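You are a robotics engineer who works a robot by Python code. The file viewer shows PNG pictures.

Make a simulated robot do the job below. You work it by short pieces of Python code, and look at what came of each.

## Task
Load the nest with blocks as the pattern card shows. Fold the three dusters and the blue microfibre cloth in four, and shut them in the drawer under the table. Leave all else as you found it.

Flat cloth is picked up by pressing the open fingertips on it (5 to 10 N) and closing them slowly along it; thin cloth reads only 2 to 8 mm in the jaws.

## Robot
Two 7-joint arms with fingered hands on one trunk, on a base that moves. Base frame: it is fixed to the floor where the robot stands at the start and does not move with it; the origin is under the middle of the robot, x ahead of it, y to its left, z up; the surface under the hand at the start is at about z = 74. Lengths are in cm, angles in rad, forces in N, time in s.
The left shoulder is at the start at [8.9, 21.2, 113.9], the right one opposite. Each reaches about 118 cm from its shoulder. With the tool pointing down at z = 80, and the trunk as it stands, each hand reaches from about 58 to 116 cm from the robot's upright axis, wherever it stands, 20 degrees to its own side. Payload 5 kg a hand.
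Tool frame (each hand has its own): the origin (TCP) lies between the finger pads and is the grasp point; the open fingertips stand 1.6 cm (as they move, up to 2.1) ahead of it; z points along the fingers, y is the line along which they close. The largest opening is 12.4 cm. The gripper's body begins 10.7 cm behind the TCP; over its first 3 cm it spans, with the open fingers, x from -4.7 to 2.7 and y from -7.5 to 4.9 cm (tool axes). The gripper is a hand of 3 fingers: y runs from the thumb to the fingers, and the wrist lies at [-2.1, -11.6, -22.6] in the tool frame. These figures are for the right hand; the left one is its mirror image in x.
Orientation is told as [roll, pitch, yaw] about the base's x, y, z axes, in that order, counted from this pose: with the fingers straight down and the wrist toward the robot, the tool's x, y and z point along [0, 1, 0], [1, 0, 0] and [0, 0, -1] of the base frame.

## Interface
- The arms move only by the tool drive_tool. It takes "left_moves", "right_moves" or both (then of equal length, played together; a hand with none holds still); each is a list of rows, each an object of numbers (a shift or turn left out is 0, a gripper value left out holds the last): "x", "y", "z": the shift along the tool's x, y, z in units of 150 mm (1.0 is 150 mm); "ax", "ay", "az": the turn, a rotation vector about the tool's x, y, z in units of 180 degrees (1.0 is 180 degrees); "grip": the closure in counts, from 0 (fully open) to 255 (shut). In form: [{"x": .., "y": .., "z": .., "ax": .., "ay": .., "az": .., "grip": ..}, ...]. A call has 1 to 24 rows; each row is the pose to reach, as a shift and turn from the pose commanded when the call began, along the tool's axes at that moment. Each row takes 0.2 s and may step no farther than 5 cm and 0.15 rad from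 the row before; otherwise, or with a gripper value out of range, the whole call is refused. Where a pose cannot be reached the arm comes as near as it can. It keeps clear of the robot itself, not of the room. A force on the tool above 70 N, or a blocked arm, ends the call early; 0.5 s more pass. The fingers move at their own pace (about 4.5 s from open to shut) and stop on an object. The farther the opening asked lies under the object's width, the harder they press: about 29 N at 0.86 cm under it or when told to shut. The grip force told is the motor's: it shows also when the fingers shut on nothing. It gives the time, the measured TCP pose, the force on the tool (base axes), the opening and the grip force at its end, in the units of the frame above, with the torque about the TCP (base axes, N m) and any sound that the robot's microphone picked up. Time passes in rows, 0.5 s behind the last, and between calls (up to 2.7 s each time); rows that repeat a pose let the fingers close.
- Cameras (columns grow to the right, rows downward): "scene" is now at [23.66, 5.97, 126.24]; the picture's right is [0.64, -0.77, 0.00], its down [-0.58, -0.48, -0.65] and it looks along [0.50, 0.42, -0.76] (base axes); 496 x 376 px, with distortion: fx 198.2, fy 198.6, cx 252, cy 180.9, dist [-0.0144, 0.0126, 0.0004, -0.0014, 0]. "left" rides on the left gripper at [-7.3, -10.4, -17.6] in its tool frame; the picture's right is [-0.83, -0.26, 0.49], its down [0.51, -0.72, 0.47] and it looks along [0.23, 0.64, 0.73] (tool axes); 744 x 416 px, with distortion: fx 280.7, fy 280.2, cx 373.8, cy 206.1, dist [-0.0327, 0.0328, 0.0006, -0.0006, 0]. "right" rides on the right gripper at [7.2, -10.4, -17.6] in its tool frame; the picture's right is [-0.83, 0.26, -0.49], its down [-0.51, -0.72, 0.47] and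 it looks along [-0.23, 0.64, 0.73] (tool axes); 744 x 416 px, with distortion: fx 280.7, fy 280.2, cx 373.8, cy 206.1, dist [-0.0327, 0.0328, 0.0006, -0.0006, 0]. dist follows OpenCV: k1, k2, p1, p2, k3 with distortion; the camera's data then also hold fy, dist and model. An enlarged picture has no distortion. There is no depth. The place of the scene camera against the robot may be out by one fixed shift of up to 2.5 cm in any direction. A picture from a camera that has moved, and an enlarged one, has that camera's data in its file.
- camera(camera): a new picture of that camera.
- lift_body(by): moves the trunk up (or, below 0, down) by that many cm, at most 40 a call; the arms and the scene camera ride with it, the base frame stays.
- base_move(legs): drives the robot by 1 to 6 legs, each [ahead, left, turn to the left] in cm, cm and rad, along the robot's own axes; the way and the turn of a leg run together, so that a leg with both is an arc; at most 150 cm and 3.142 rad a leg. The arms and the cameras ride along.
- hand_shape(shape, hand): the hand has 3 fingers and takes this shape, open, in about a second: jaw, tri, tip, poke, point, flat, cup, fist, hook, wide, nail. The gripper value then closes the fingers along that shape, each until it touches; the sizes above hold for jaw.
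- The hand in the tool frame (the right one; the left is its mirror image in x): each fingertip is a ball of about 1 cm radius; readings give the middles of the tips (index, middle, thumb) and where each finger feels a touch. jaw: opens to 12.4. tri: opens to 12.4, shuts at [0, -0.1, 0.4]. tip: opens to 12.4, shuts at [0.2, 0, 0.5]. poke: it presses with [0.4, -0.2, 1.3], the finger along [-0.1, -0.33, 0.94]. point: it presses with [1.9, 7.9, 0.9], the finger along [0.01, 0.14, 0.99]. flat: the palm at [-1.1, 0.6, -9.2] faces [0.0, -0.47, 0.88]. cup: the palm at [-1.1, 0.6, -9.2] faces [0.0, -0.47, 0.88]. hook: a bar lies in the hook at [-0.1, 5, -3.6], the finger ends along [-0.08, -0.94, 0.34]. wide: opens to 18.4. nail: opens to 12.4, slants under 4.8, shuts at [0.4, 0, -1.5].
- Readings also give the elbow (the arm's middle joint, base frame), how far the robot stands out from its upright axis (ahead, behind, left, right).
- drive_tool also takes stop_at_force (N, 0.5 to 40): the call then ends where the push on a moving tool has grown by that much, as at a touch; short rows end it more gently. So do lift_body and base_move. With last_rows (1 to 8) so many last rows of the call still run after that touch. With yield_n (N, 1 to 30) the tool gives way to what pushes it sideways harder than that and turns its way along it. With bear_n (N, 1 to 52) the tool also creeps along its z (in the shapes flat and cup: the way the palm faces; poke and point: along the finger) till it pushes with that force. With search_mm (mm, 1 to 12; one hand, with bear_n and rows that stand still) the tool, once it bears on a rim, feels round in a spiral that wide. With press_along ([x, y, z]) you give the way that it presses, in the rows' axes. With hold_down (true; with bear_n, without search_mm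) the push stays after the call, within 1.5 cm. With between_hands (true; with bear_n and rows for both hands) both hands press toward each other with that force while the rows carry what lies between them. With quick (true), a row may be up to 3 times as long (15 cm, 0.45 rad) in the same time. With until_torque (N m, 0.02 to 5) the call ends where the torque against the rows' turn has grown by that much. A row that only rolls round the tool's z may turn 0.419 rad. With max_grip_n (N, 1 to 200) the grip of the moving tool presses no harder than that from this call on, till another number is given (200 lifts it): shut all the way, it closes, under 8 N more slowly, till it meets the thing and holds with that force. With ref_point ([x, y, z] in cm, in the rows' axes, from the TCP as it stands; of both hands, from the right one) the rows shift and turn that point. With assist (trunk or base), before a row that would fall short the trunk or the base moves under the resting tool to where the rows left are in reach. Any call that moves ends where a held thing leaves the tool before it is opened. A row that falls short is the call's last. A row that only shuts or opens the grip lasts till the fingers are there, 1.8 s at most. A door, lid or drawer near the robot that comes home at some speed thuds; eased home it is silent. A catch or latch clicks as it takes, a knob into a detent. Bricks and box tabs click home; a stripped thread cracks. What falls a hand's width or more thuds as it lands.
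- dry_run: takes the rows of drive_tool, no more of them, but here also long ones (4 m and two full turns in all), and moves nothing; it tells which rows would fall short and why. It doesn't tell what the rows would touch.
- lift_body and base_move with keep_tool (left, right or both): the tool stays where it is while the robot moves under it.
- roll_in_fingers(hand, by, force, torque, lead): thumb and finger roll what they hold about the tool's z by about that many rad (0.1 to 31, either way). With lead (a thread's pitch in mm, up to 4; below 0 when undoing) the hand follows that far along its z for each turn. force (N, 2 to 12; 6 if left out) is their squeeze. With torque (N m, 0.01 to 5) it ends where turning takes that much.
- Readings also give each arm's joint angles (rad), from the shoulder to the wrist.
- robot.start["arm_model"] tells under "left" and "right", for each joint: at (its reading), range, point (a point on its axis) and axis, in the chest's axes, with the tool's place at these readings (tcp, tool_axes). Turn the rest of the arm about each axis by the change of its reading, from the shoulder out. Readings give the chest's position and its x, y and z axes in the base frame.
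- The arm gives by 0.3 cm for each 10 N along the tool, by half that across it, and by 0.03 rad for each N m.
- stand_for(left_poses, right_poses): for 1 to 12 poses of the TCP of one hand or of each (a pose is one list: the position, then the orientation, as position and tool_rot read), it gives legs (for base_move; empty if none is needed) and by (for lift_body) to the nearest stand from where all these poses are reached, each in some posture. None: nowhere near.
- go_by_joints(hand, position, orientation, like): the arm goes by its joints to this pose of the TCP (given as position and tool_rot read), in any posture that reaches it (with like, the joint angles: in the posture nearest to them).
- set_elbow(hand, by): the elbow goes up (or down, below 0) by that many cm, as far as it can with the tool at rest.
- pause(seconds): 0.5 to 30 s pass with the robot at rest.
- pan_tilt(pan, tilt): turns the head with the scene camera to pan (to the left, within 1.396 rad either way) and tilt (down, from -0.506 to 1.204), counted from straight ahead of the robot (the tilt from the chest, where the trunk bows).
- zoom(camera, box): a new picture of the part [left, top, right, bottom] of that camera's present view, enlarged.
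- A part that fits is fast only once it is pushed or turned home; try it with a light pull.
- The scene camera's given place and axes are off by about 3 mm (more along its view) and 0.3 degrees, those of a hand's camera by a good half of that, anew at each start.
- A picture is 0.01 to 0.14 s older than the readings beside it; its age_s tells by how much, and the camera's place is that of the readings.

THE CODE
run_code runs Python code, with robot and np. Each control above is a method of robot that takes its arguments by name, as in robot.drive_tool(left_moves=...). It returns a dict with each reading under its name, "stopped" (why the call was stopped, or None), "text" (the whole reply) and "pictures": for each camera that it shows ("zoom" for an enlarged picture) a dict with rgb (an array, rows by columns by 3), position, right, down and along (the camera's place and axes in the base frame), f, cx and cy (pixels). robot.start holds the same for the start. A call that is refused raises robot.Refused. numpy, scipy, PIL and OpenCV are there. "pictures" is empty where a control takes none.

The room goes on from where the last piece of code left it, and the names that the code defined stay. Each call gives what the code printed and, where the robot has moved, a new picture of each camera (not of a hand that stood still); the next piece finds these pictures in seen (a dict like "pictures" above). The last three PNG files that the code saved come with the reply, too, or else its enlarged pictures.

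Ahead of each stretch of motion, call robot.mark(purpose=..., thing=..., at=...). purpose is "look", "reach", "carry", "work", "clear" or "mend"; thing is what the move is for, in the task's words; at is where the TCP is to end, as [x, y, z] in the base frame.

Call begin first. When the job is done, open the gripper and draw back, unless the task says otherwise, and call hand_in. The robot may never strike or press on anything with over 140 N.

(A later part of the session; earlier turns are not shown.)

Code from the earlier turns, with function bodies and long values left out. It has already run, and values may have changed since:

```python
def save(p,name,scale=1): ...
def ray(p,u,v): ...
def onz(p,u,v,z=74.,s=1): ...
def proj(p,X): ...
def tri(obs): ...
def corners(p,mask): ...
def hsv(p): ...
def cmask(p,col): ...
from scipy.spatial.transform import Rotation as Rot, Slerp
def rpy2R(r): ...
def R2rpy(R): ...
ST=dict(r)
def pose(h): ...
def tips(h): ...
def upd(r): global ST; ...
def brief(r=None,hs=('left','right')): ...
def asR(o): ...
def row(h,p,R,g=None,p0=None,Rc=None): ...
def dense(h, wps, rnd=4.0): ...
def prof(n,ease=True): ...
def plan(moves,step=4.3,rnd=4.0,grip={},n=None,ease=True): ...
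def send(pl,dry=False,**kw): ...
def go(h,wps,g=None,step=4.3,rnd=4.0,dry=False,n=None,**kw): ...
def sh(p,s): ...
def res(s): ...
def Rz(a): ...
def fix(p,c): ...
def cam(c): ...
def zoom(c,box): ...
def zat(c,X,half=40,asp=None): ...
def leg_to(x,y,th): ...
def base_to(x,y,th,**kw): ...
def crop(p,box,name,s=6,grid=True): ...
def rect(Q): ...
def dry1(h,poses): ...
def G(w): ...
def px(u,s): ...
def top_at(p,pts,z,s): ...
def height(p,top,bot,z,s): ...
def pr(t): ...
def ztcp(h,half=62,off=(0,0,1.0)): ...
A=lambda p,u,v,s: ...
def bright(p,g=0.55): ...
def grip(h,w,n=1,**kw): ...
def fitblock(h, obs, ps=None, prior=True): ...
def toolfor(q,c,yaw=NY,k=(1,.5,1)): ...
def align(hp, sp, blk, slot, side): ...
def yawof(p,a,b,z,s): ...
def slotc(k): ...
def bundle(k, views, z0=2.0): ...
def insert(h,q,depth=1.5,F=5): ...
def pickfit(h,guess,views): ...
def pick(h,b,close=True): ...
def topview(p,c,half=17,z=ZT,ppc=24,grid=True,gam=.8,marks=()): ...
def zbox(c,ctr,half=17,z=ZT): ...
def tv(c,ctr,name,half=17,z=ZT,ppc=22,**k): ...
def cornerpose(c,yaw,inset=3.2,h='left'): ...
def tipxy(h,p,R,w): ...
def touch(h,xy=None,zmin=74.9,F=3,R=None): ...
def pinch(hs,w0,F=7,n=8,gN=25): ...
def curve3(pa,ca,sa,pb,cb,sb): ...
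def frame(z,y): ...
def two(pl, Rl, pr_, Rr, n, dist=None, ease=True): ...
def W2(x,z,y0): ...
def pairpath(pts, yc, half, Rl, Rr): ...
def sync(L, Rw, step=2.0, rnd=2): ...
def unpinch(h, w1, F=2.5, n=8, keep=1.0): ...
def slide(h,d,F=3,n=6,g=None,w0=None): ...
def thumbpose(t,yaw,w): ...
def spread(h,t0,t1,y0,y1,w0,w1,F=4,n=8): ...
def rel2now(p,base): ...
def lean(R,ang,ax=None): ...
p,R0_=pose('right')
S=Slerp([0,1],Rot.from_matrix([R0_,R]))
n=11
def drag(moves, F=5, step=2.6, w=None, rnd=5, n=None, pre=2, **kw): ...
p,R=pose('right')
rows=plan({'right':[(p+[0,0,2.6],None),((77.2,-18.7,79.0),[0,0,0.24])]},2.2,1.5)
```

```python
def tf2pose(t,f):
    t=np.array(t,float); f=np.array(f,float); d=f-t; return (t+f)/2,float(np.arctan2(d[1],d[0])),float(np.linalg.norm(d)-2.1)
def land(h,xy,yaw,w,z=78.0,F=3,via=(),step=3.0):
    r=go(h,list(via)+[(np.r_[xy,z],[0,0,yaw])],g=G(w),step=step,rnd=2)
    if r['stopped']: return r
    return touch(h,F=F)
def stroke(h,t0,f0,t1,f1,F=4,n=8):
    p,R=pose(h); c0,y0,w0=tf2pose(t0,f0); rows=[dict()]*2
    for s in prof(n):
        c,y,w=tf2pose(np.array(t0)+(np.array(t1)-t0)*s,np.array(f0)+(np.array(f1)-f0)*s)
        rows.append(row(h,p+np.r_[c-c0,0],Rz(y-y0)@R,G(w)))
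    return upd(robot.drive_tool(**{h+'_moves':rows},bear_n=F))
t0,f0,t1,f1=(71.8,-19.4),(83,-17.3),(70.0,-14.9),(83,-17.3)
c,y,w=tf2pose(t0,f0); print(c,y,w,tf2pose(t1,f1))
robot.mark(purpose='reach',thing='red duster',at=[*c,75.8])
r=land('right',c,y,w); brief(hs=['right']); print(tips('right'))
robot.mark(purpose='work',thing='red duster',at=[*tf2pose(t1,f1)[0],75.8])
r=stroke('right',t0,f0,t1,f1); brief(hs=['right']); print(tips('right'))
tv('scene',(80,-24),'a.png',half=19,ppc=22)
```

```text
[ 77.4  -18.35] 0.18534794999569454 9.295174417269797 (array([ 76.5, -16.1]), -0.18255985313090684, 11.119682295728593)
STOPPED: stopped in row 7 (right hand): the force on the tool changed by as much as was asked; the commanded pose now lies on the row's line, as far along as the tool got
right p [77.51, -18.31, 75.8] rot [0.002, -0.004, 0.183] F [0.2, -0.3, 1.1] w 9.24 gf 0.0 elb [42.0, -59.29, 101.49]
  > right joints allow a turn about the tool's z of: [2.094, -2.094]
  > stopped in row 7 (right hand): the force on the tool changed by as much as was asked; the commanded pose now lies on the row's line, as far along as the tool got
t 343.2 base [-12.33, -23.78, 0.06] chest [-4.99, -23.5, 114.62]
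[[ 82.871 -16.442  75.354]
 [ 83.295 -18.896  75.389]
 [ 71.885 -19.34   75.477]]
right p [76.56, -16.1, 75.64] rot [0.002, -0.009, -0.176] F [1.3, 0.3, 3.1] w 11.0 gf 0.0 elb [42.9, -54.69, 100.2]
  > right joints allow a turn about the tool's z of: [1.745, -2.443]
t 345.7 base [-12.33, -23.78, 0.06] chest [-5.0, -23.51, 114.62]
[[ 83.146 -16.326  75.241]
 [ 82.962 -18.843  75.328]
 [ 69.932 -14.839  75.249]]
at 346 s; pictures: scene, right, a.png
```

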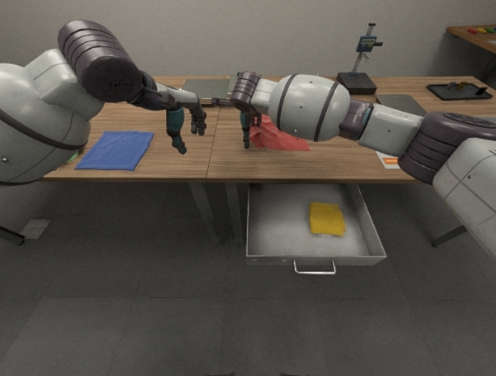

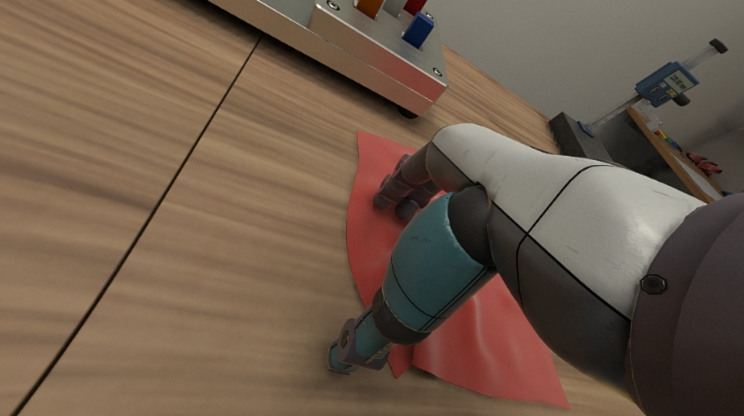

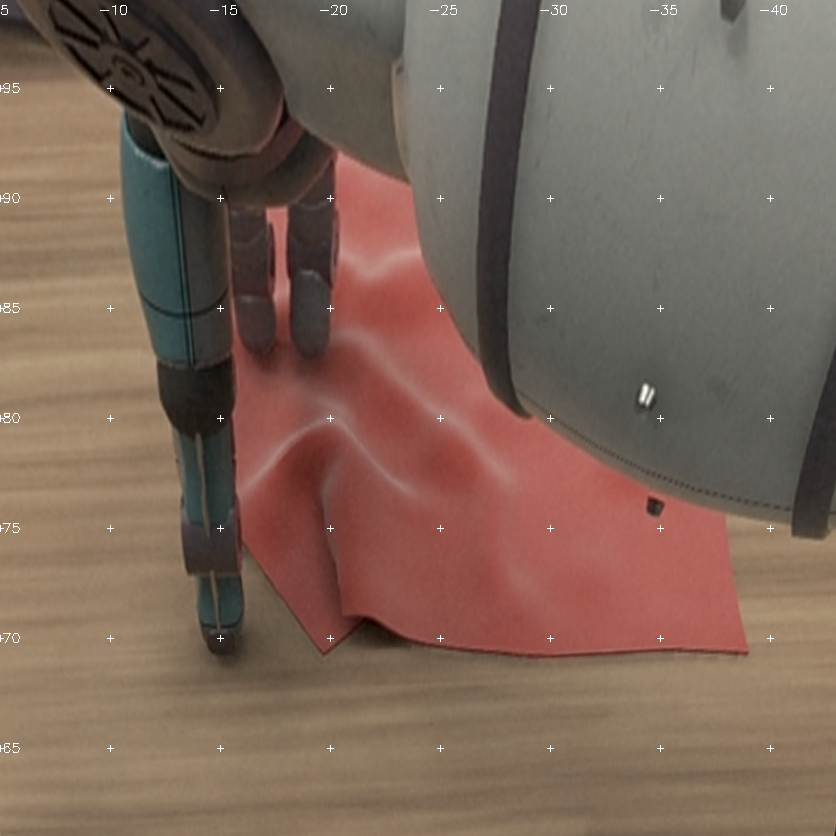

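```python
robot.mark(purpose='mend',thing='red duster',at=[77.5,-18.5,76])
p,R=pose('right'); Rt=rpy2R([0,-0.05,0.05])
t=np.array([71.7,-19.4]); w=11.0
c=t+(w/2+1.05)*np.array([np.cos(.05),np.sin(.05)])
r=go('right',[(p+[0.2,-0.2,2.0],None),(np.r_[c,78.0],Rt)],step=2.0,rnd=1.2)
r=touch('right',F=3); brief(hs=['right']); print(tips('right'))
p,R=pose('right')
r=drag({'right':[((p[0]-1.0,p[1]+2.6),None),((p[0]-2.4,p[1]+5.6),None)]},F=4,n=7,rnd=1,pre=3); brief(hs=['right']); print(tips('right'))
tv('scene',(80,-24),'a.png',half=19,ppc=22)
```

```text
STOPPED: stopped in row 6 (right hand): the force on the tool changed by as much as was asked; the commanded pose now lies on the row's line, as far along as the tool got
right p [78.19, -18.92, 75.89] rot [-0.004, -0.043, 0.042] F [0.6, 0.0, 1.0] w 10.96 gf 0.0 elb [41.9, -58.81, 100.5]
  > right joints allow a turn about the tool's z of: [2.094, -2.269]
  > stopped in row 6 (right hand): the force on the tool changed by as much as was asked; the commanded pose now lies on the row's line, as far along as the tool got
t 349.8 base [-12.32, -23.78, 0.06] chest [-4.96, -23.51, 114.58]
[[ 84.679 -17.718  75.707]
 [ 84.881 -20.152  75.721]
 [ 71.569 -19.2    75.215]]
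right p [75.76, -13.48, 75.77] rot [-0.003, -0.035, 0.043] F [1.8, -0.7, 4.5] w 11.04 gf 0.1 elb [42.61, -55.09, 99.49]
  > right joints allow a turn about the tool's z of: [2.094, -2.443]
t 352.4 base [-12.33, -23.78, 0.06] chest [-4.98, -23.52, 114.58]
[[ 82.246 -12.271  75.536]
 [ 82.451 -14.705  75.546]
 [ 69.134 -13.766  75.148]]
at 352 s; pictures: scene, right, a.png
```

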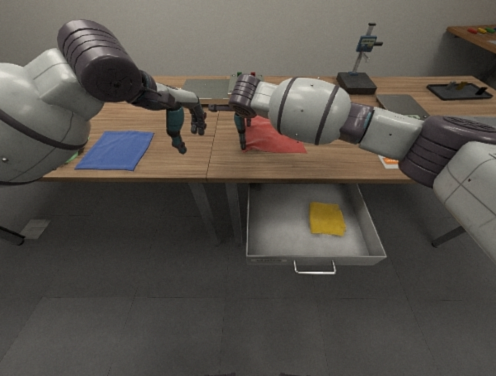

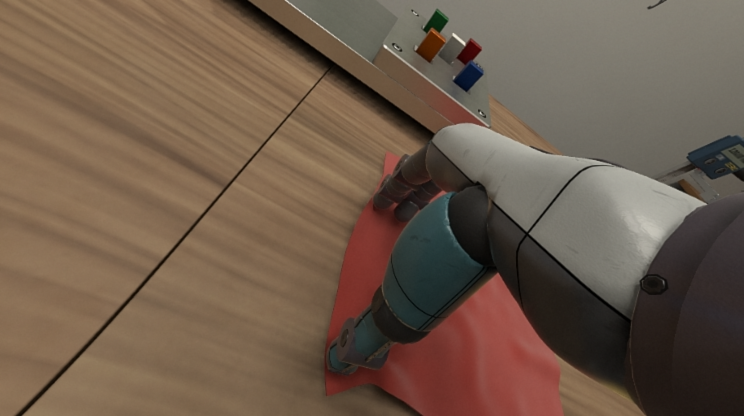

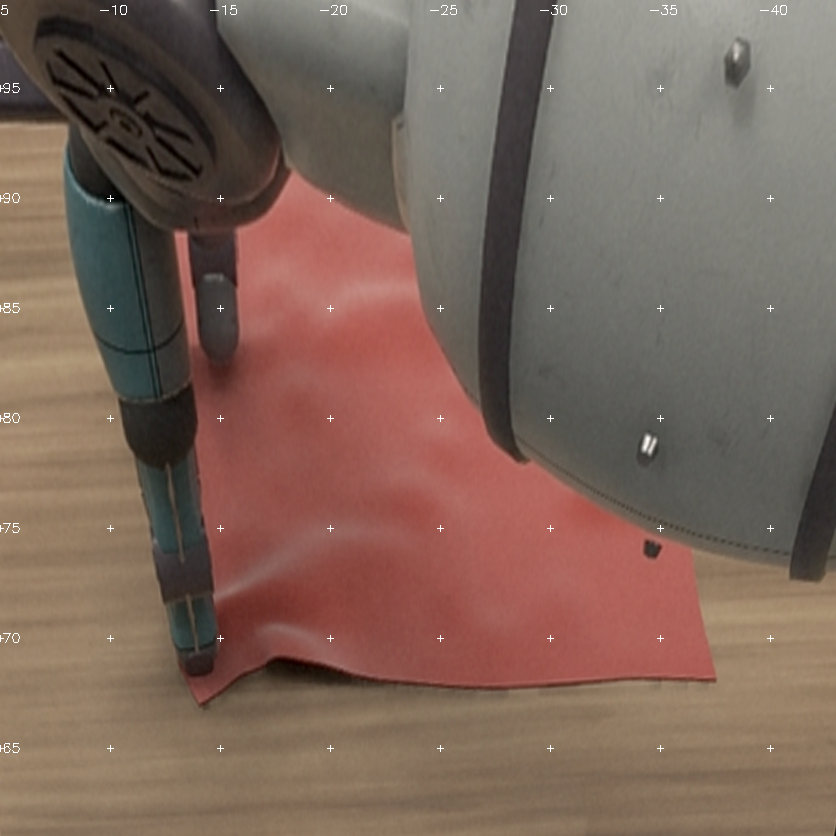

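```python
tv('right',(80,-24),'a.png',half=17,ppc=24)
save(cam('left'),'b.png',1.4)
tv('left',(80,-24),'c.png',half=17,ppc=24)
```

```text
at 352 s; pictures: a.png, b.png, c.png
```

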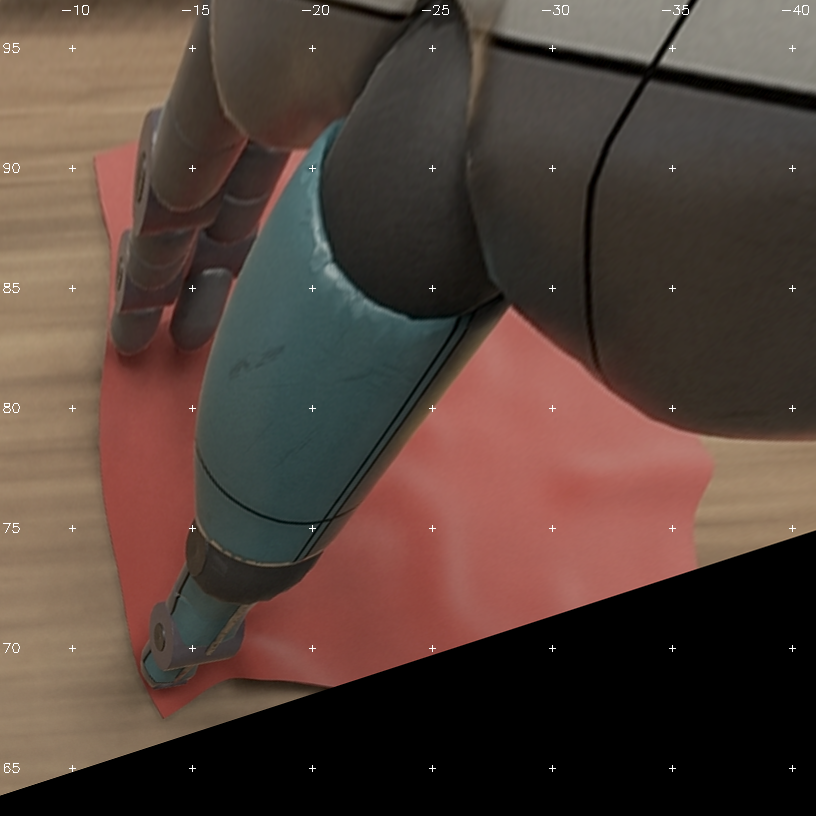

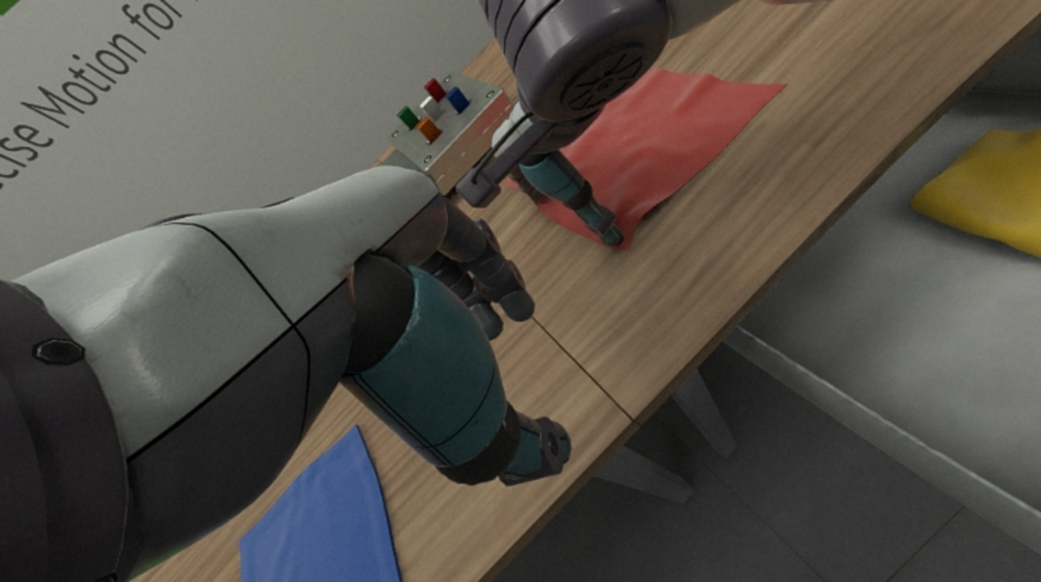

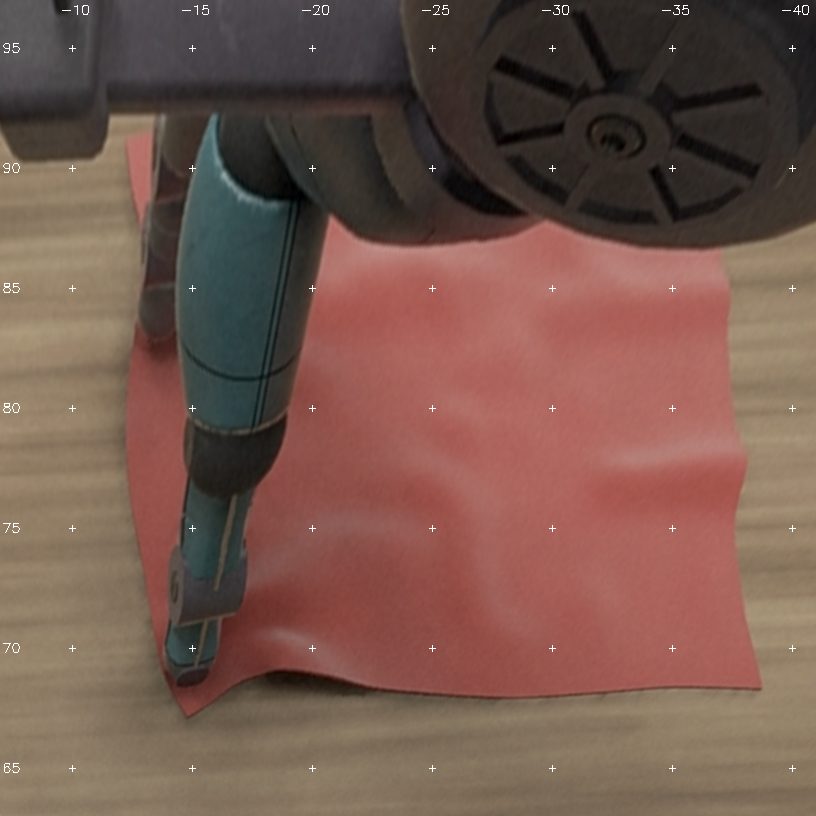

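```python
def hR(h,yaw,out=0.08,pitch=0.0):
    # lean the top of the hand outward by 'out'
    s=1 if h=='right' else -1
    return Rz(yaw)@rpy2R([s*out,pitch,0])
def dry2(L,Rw):
    r=robot.dry_run(left_moves=[row('left',p,asR(o)) for p,o in L],right_moves=[row('right',p,asR(o)) for p,o in Rw])
    return ' | '.join(l for l in r['text'].split('\n') if 'fingertips' not in l and not l.startswith('at '))
for dy,out in [(0,0.06),(0.0,0.12),(0.1,0.06),(0.1,0.1),(0.2,0.0),(0.2,0.06)]:
    Rr=hR('right',0.053+dy,out); Rl=hR('left',0.053-dy,out)
    pr=np.array([79.9,-32.3,75.8]); pl_=np.array([79.0,-15.3,75.8])
    cr=pr+Rr@np.array([7.2,-10.4,-17.6]); cl=pl_+Rl@np.array([-7.3,-10.4,-17.6])
    print(dy,out,np.round(cl-cr,1),Rr[:,2].round(2))
    print(dry2([((58,-2,88),hR('left',-0.3,0)),(pl_+[0,0,6],Rl),(pl_,Rl),(pl_+[0,0,15],Rl),(pl_+[8,0,1],Rl)],[((79,-30,82),Rr),(pr+[0,0,6],Rr),(pr,Rr),(pr+[0,0,15],Rr),(pr+[8,0,1],Rr)]))
```

```text
0 0.06 [-0.2  4.7  0. ] [-0.    0.06 -1.  ]
every row is in reach
0.0 0.12 [-0.4  6.8  0. ] [-0.01  0.12 -0.99]
every row is in reach
0.1 0.06 [-0.4  6.8  0. ] [-0.01  0.06 -1.  ]
every row is in reach
0.1 0.1 [-0.4  8.2  0. ] [-0.02  0.1  -1.  ]
every row is in reach
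0.2 0.0 [-0.4  6.9  0. ] [ 0.  0. -1.]
every row is in reach
0.2 0.06 [-0.5  9.   0. ] [-0.02  0.06 -1.  ]
every row is in reach
at 352 s; pictures: scene
```

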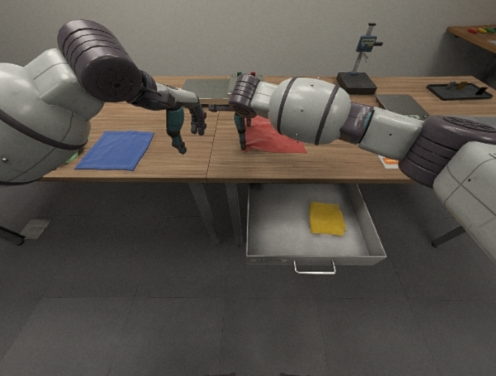

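```python
HS=np.array([[7.2,-10.4,-17.6,2.8],[3,-10.8,-20,2],[-2.1,-11.6,-22.6,5.0],[-1,-6,-15,4.2],[-.5,0,-11,3.8],[0,5,-5,3.2],[0,-5,-6,2.5],[0,0,0,3]])
def hsph(h,p,R):
    Q=HS[:,:3]*([-1,1,1] if h=='left' else [1,1,1]); return np.array(p)+Q@np.array(R).T
def clear2(pl):
    out=[]
    for a,b in zip(pl['left'],pl['right']):
        A_=hsph('left',a[0],a[1]);B_=hsph('right',b[0],b[1])
        out.append((np.linalg.norm(A_[:,None]-B_[None],axis=2)-HS[:,3][:,None]-HS[:,3][None]).min())
    return np.round(out,1)
Rr=hR('right',0.053+0.08,0.08,-0.012); Rl=hR('left',0.053-0.08,0.08,-0.012)
p,R=pose('right')
pl=plan({'right':[(p+[0,-0.5,3],None),((79.5,-29,80.5),Rr),((79.9,-32.3,79.0),Rr)],'left':[((69,-3,86),hR('left',-0.15,0.04)),((79.0,-15.4,79.0),Rl)]},3.0,3.0)
print(clear2(pl))
pl['right']=[(a,b,None if i<2 else G(6.5)) for i,(a,b,c) in enumerate(pl['right'])]
pl['left']=[(a,b,G(6.5)) for a,b,c in pl['left']]
robot.mark(purpose='reach',thing='red duster',at=[79.9,-32.3,79.0])
r=send(pl); brief(); print(tips('left'),tips('right'))
tv('scene',(80,-24),'a.png',half=17,ppc=22)
tv('right',(80,-24),'b.png',half=17,ppc=22)
tv('left',(80,-24),'c.png',half=17,ppc=22)
```

```text
[-1.1 -1.1  1.7  4.   5.9  6.7  5.2  4.   3.1  2.3  1.8  1.5]
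left p [78.98, -15.37, 78.97] rot [-0.077, -0.008, -0.028] F [-0.1, 0.0, 0.6] w 6.44 gf 0.0 elb [33.9, 16.11, 91.22]
right p [79.93, -32.24, 78.78] rot [0.08, -0.019, 0.133] F [0.5, 0.0, -0.3] w 6.55 gf 0.1 elb [37.41, -69.2, 101.8]
  > left joints allow a turn about the tool's z of: [2.094, -2.269]
  > right joints allow a turn about the tool's z of: [2.443, -2.094]
t 355.3 base [-12.33, -23.78, 0.06] chest [-4.94, -23.49, 114.56]
[[ 83.138 -16.335  78.537]
 [ 83.278 -13.884  78.369]
 [ 74.654 -15.3    78.538]] [[ 84.013 -30.729  78.446]
 [ 84.303 -33.248  78.282]
 [ 75.564 -32.803  78.307]]
at 355 s; pictures: scene, right, left, a.png, b.png, c.png
```

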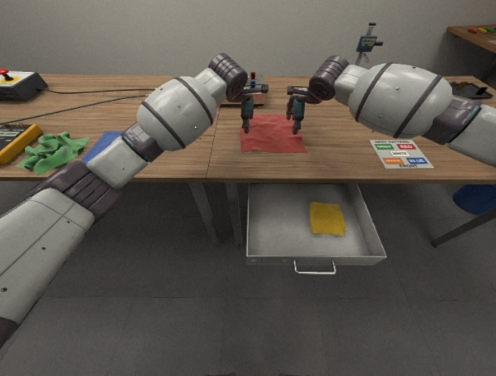

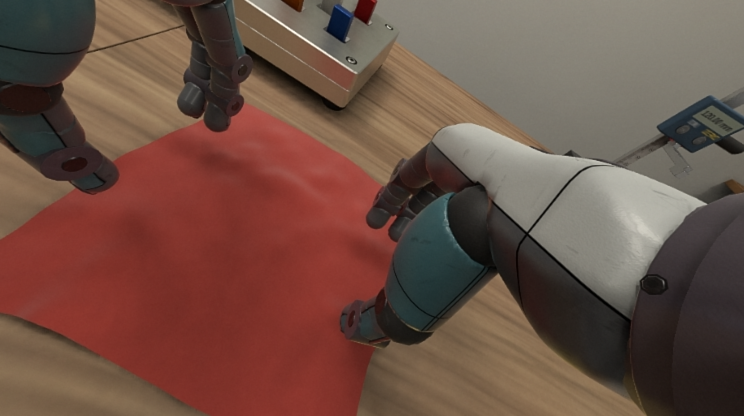

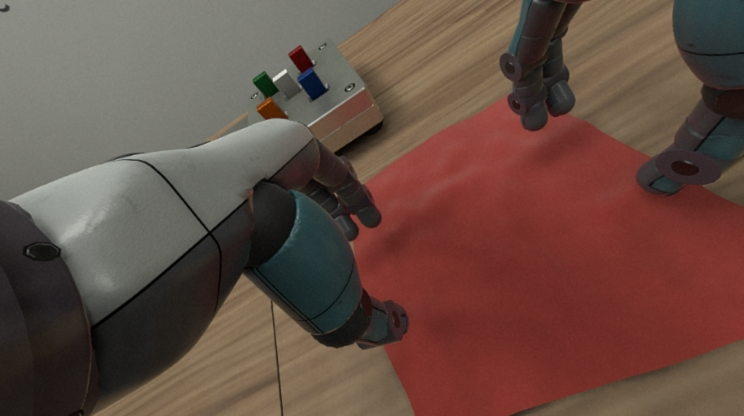

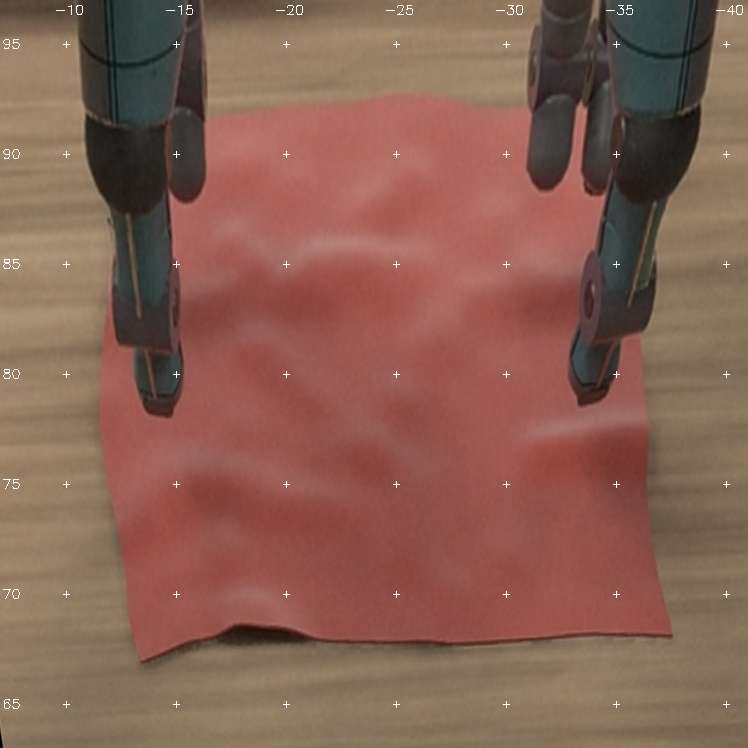

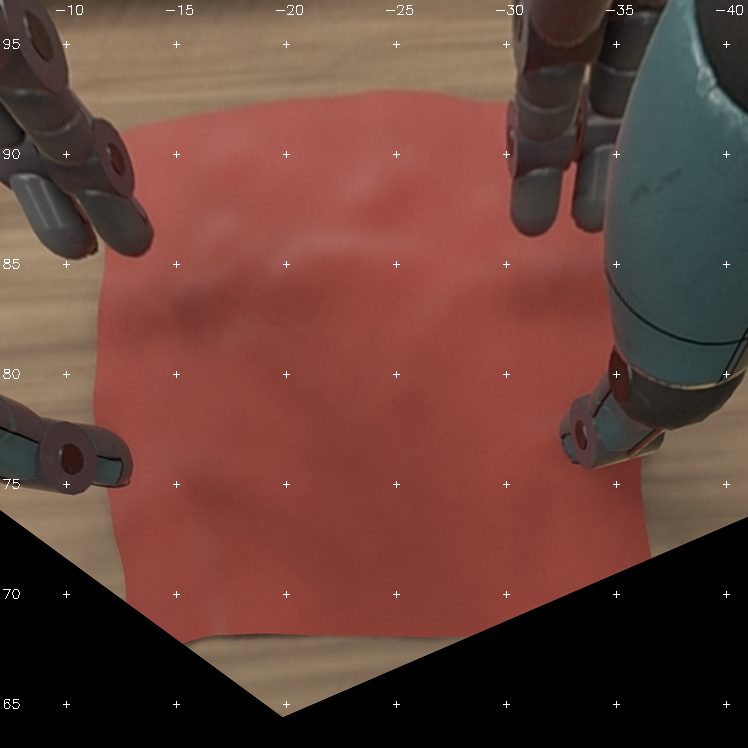

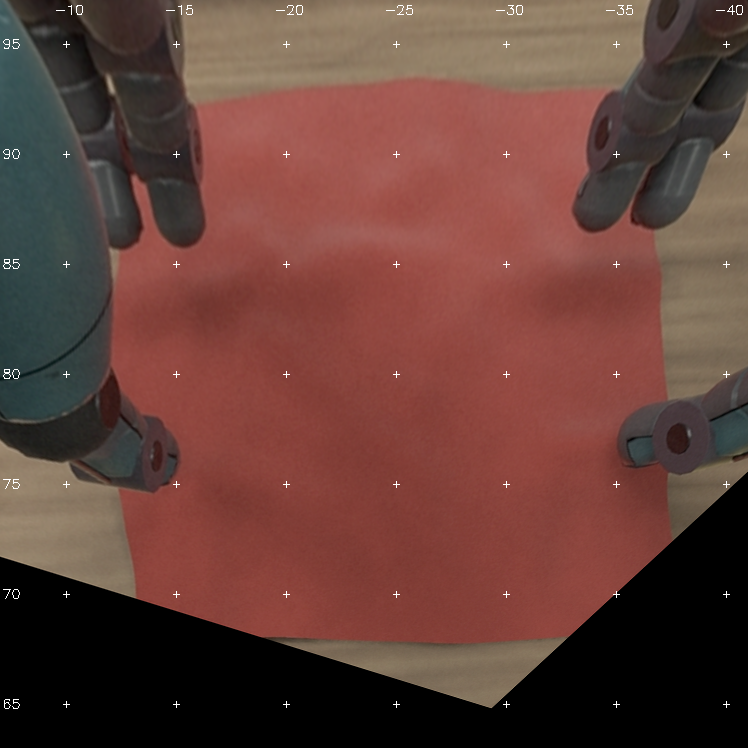

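```python
Rr=hR('right',0.03+0.08,0.075,-0.012); Rl=hR('left',0.03-0.08,0.075,-0.03)
robot.mark(purpose='reach',thing='red duster',at=[80.15,-32.5,75.8])
pl=plan({'right':[((80.15,-32.5,77.6),Rr),((80.15,-32.5,76.05),Rr)],'left':[((79.75,-15.5,77.6),Rl),((79.75,-15.5,76.05),Rl)]},1.2,0.8)
print(clear2(pl)); assert clear2(pl).min()>0
r=send(pl); 
T0={h:(np.array(ST[h+'_wrist_force']),np.array(ST[h+'_torque'])) for h in('left','right')}
r=upd(robot.drive_tool(left_moves=[dict()]*4,right_moves=[dict()]*4,bear_n=6)); brief(); print(tips('left'),tips('right'))
for h in T0:
    F=np.array(ST[h+'_wrist_force'])-T0[h][0]; T=np.array(ST[h+'_torque'])-T0[h][1]
    print(h,F,T,'centre of pressure dx,dy (cm)',np.round([-T[1]/F[2]*100,T[0]/F[2]*100],1))
```

```text
[1.4 1.4 1.4]
left p [79.78, -15.59, 75.82] rot [-0.075, -0.028, -0.05] F [0.3, 0.4, 4.5] w 6.44 gf 0.1 elb [33.41, 15.51, 89.81]
right p [80.17, -32.39, 75.78] rot [0.079, -0.015, 0.114] F [1.0, -0.2, 5.3] w 6.55 gf 0.1 elb [37.3, -68.59, 100.29]
  > left_mean force: [0.39, 0.11, 3.78]
  > right_mean force: [0.79, -0.15, 3.2]
  > right_touch: [-, [-2.08, 4.05, 1.56], -]
  > left joints allow a turn about the tool's z of: [1.92, -1.571]
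  > right joints allow a turn about the tool's z of: [2.443, -2.094]
t 357.7 base [-12.33, -23.78, 0.06] chest [-5.02, -23.51, 114.54]
[[ 83.924 -16.646  75.469]
 [ 84.121 -14.198  75.307]
 [ 75.466 -15.424  75.302]] [[ 84.279 -30.957  75.428]
 [ 84.521 -33.482  75.266]
 [ 75.793 -32.87   75.324]]
left [0.2 0.3 4. ] [ 0.02  0.22 -0.04] centre of pressure dx,dy (cm) [-5.5  0.5]
right [ 0.6 -0.2  5.3] [-0.1  -0.02 -0.01] centre of pressure dx,dy (cm) [ 0.4 -1.9]
at 358 s; pictures: scene, right, left
```

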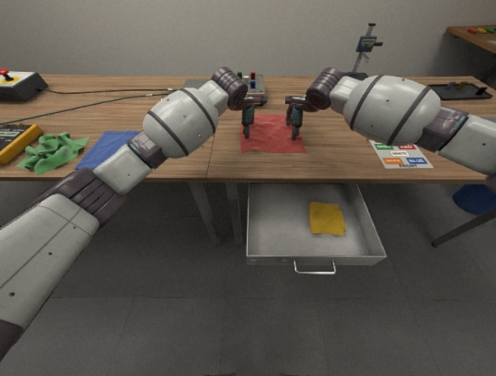

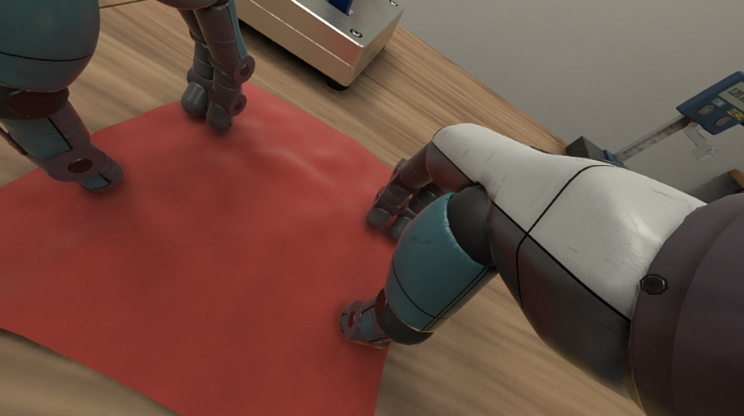

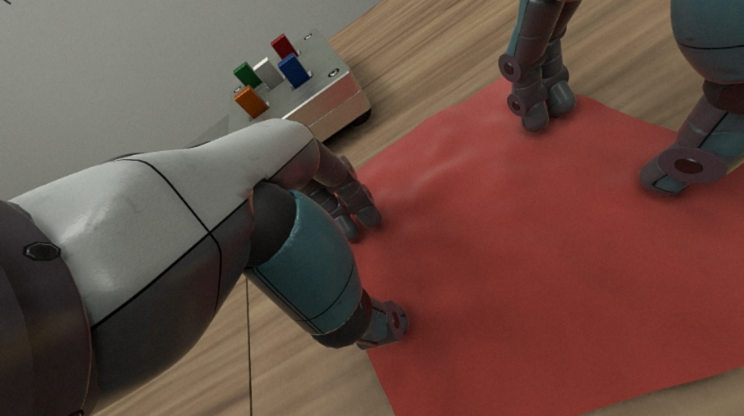

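```python
def cop(h):
    F=np.array(ST[h+'_wrist_force'])-T0[h][0]; T=np.array(ST[h+'_torque'])-T0[h][1]
    return np.round([-T[1]/F[2]*100,T[0]/F[2]*100],1),round(F[2],1)
robot.mark(purpose='work',thing='red duster',at=[80.15,-32.5,75.8])
p,R=pose('left'); Rl=hR('left',-0.05,0.075,-0.013)
base=row('left',p,Rl)
ws=list(np.linspace(6.5,2.0,10)[1:])
L=[base]*3+[dict(base,grip=G(w)) for w in ws]; Rw=[dict()]*3+[dict(grip=G(w)) for w in ws]
r=upd(robot.drive_tool(left_moves=L,right_moves=Rw,bear_n=7,max_grip_n=12)); brief(); print(tips('left'),tips('right'),cop('left'),cop('right'))
tv('scene',(80,-24),'a.png',half=17,ppc=22)
save(zat('right',(80,-17,77),120),'b.png',1.3)
save(zat('left',(80,-31,77),120),'c.png',1.3)
```

```text
left p [79.84, -15.67, 75.54] rot [-0.073, -0.028, -0.052] F [1.7, -0.1, 7.7] w 1.87 gf 3.4 elb [33.4, 15.3, 89.72]
right p [80.18, -32.31, 75.55] rot [0.078, -0.019, 0.115] F [2.2, 0.3, 5.9] w 2.11 gf 8.4 elb [37.29, -68.59, 100.12]
  > left_mean force: [1.26, -0.2, 6.35]
  > left_touch: [-, -, [-0.62, -1.38, 1.4]]
  > right_mean force: [1.65, 0.16, 6.41]
  > left joints allow a turn about the tool's z of: [1.92, -2.094]
  > right joints allow a turn about the tool's z of: [2.443, -2.094]
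t 362.2 base [-12.33, -23.78, 0.06] chest [-5.04, -23.5, 114.54]
[[ 81.231 -16.573  75.35 ]
 [ 81.675 -14.302  75.151]
 [ 78.907 -15.714  75.491]] [[ 81.463 -31.262  75.305]
 [ 82.012 -33.591  75.426]
 [ 79.411 -32.19   75.572]] (array([1.2, 1.2]), np.float64(7.2)) (array([ 1.4, -1.9]), np.float64(5.9))
at 362 s; pictures: scene, right, left, a.png, b.png, c.png
```

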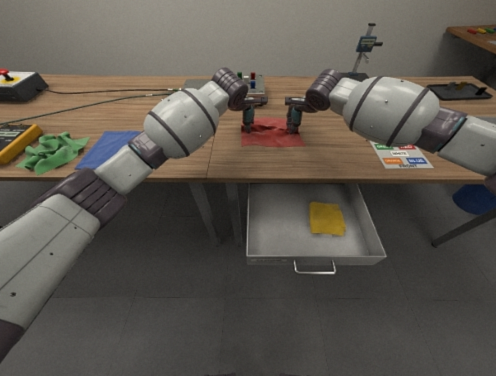

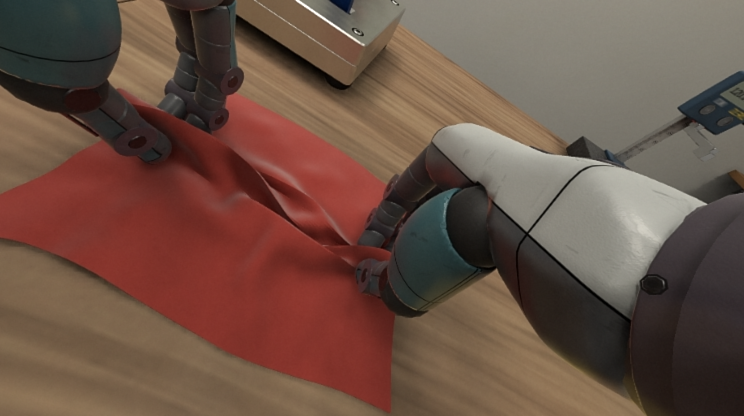

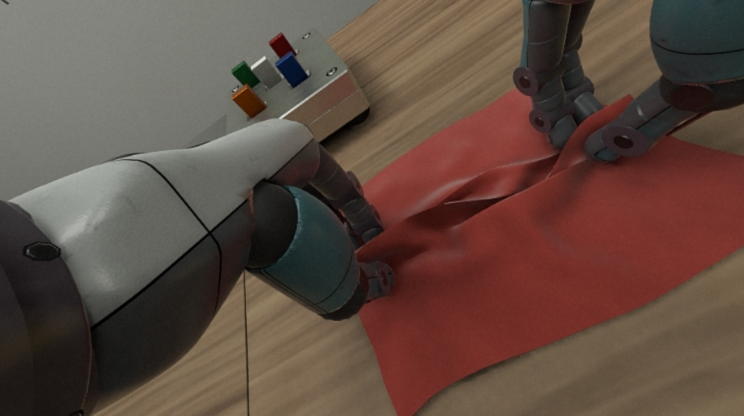

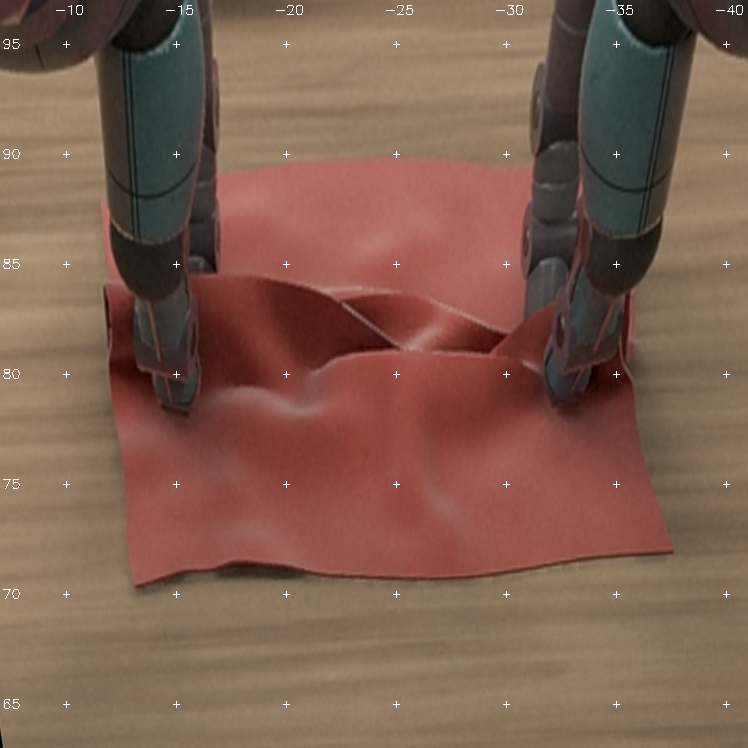

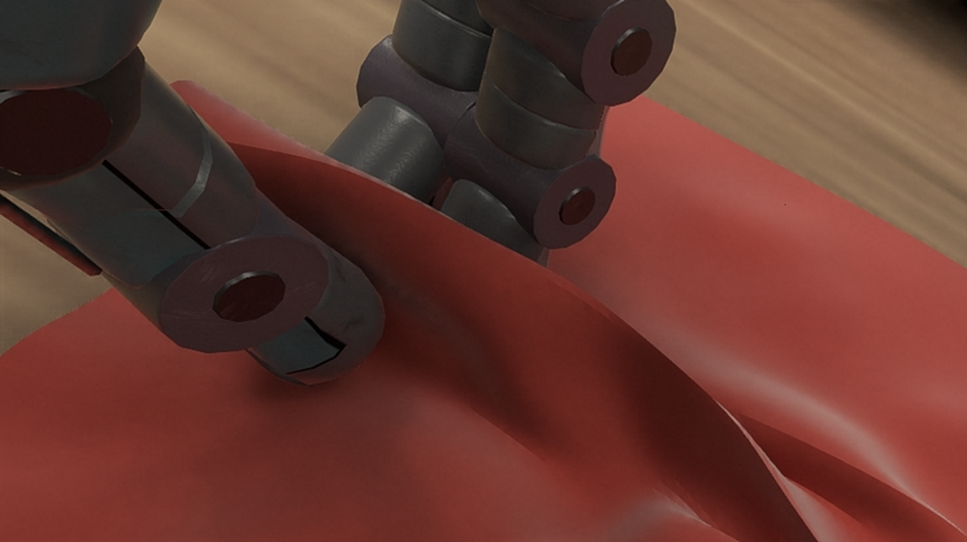

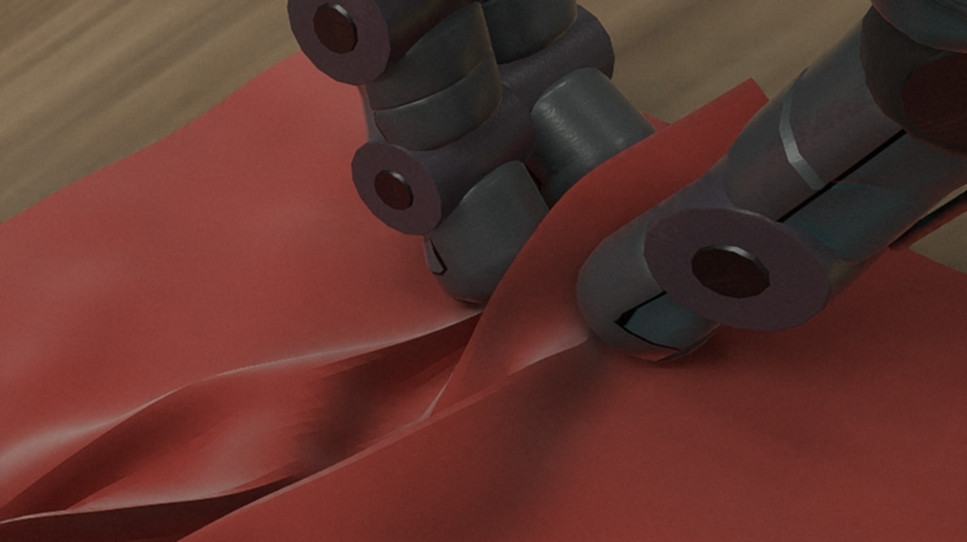

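```python
r=upd(robot.drive_tool(left_moves=[dict(grip=255.)]*4,right_moves=[dict(grip=255.)]*4,bear_n=4,max_grip_n=10)); brief()
robot.mark(purpose='work',thing='red duster',at=[73,-32.6,88.5])
a,Ra=pose('left'); b,Rb=pose('right')
pl=plan({'left':[(a+[0,0.05,3],None),(a+[-1,0.15,9],None),(a+[-6,0.15,13],None)],'right':[(b+[0,-.05,3],None),(b+[-1,-0.15,9],None),(b+[-6,-0.15,13],None)]},1.8,2.5)
r=send(pl); brief()
save(zat('scene',(74,-24,84),50),'a.png',1.8)
```

```text
left p [79.81, -15.63, 75.6] rot [-0.075, -0.025, -0.051] F [1.5, 0.2, 4.8] w 1.13 gf 10.3 elb [33.41, 15.29, 89.8]
right p [80.22, -32.33, 75.58] rot [0.079, -0.015, 0.115] F [1.4, 0.0, 4.1] w 1.21 gf 10.1 elb [37.29, -68.59, 100.12]
  > left_mean force: [1.07, 0.2, 4.41]
  > right_mean force: [1.57, 0.23, 4.51]
  > left joints allow a turn about the tool's z of: [1.92, -1.571]
  > right joints allow a turn about the tool's z of: [2.443, -2.094]
t 364.0 base [-12.33, -23.78, 0.06] chest [-5.0, -23.51, 114.54]
left p [73.88, -15.46, 88.33] rot [-0.076, -0.019, -0.051] F [0.1, -0.1, 0.0] w 0.55 gf 10.4 elb [33.79, 18.59, 93.49]
right p [74.23, -32.48, 88.24] rot [0.08, -0.011, 0.113] F [0.6, 0.2, -0.4] w 1.13 gf 10.5 elb [35.99, -72.59, 105.31]
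  > left joints allow a turn about the tool's z of: [3.316, -2.443]
  > right joints allow a turn about the tool's z of: [2.443, -3.491]
t 366.8 base [-12.32, -23.78, 0.06] chest [-4.88, -23.52, 114.57]
at 367 s; pictures: scene, right, left, a.png
```

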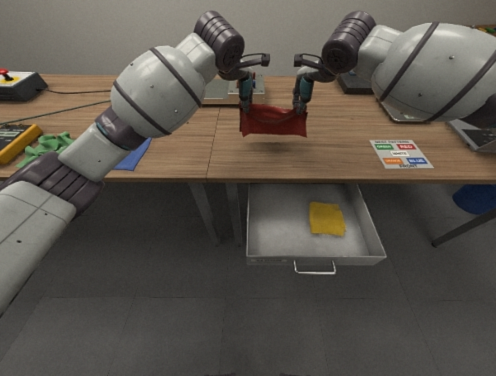

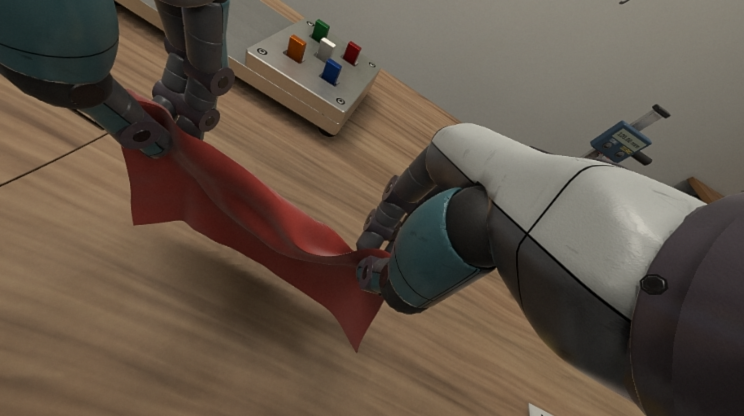

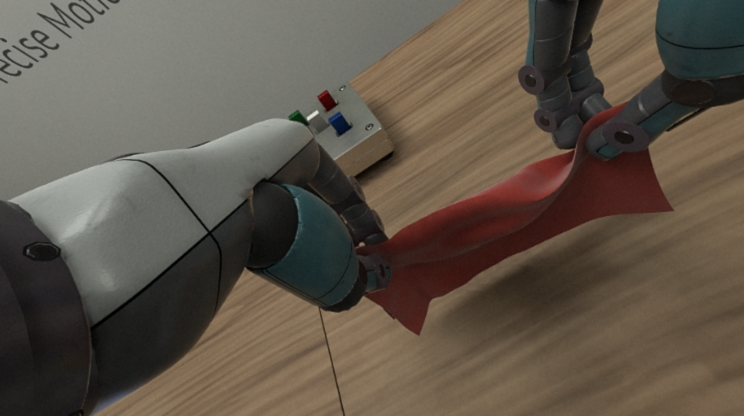

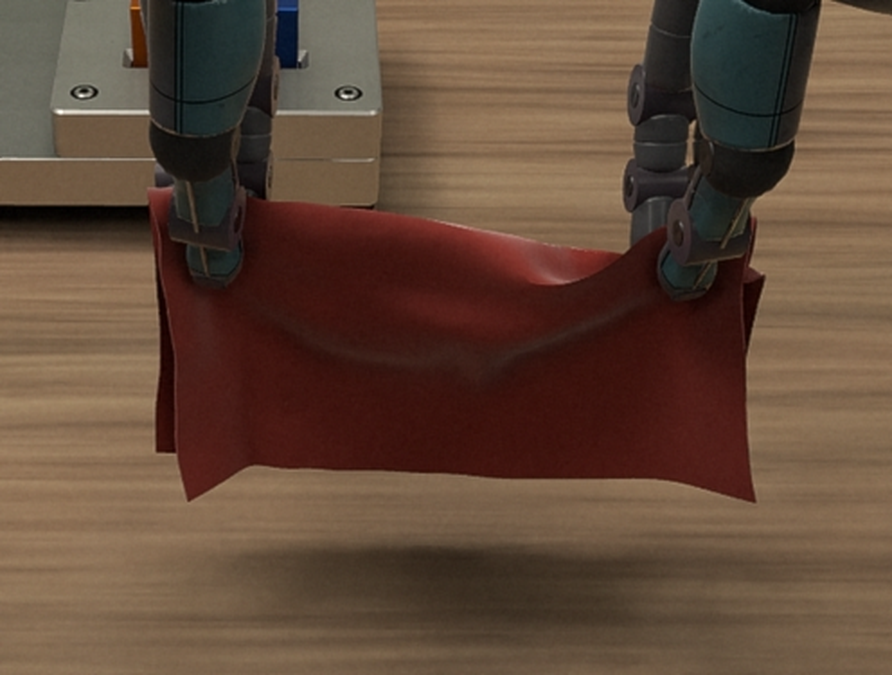

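```python
a,Ra=pose('left'); b,Rb=pose('right')
def pit(R,ang): return Rot.from_rotvec([0,ang,0]).as_matrix()@R
path=[(0.2,85.0,0.0,.3),(3.5,81.7,0.08,.4),(7.3,78.6,0.15,.4),(10.0,76.9,0.15,.4)]
L=[(np.array([a[0]+dx,a[1]+s,z]),pit(Ra,pt)) for dx,z,pt,s in path]; Rw=[(np.array([b[0]+dx,b[1]-s,z]),pit(Rb,pt)) for dx,z,pt,s in path]
print(dry2(L,Rw))
pl=sync(L,Rw,1.4,1.5); print(clear2(pl))
robot.mark(purpose='work',thing='red duster',at=list(Rw[-1][0]))
r=send(pl); brief()
tv('scene',(80,-24),'a.png',half=17,ppc=22)
```

```text
every row is in reach
[1.7 1.9 2.1 2.3 2.3 2.4 2.4 2.4 2.4 2.4 2.4 2.4 2.4]
left p [83.87, -15.06, 76.89] rot [-0.082, 0.129, -0.045] F [0.1, -2.7, 0.5] w 0.55 gf 9.9 elb [37.31, 10.7, 93.72]
right p [84.2, -32.95, 76.92] rot [0.093, 0.14, 0.114] F [0.3, 2.5, -0.2] w 1.13 gf 10.4 elb [40.4, -63.8, 102.01]
  > left joints allow a turn about the tool's z of: [1.222, -1.396]
  > right joints allow a turn about the tool's z of: [1.745, -1.396]
t 373.5 base [-12.33, -23.78, 0.06] chest [-4.9, -23.52, 114.53]
at 374 s; pictures: scene, right, left, a.png
```

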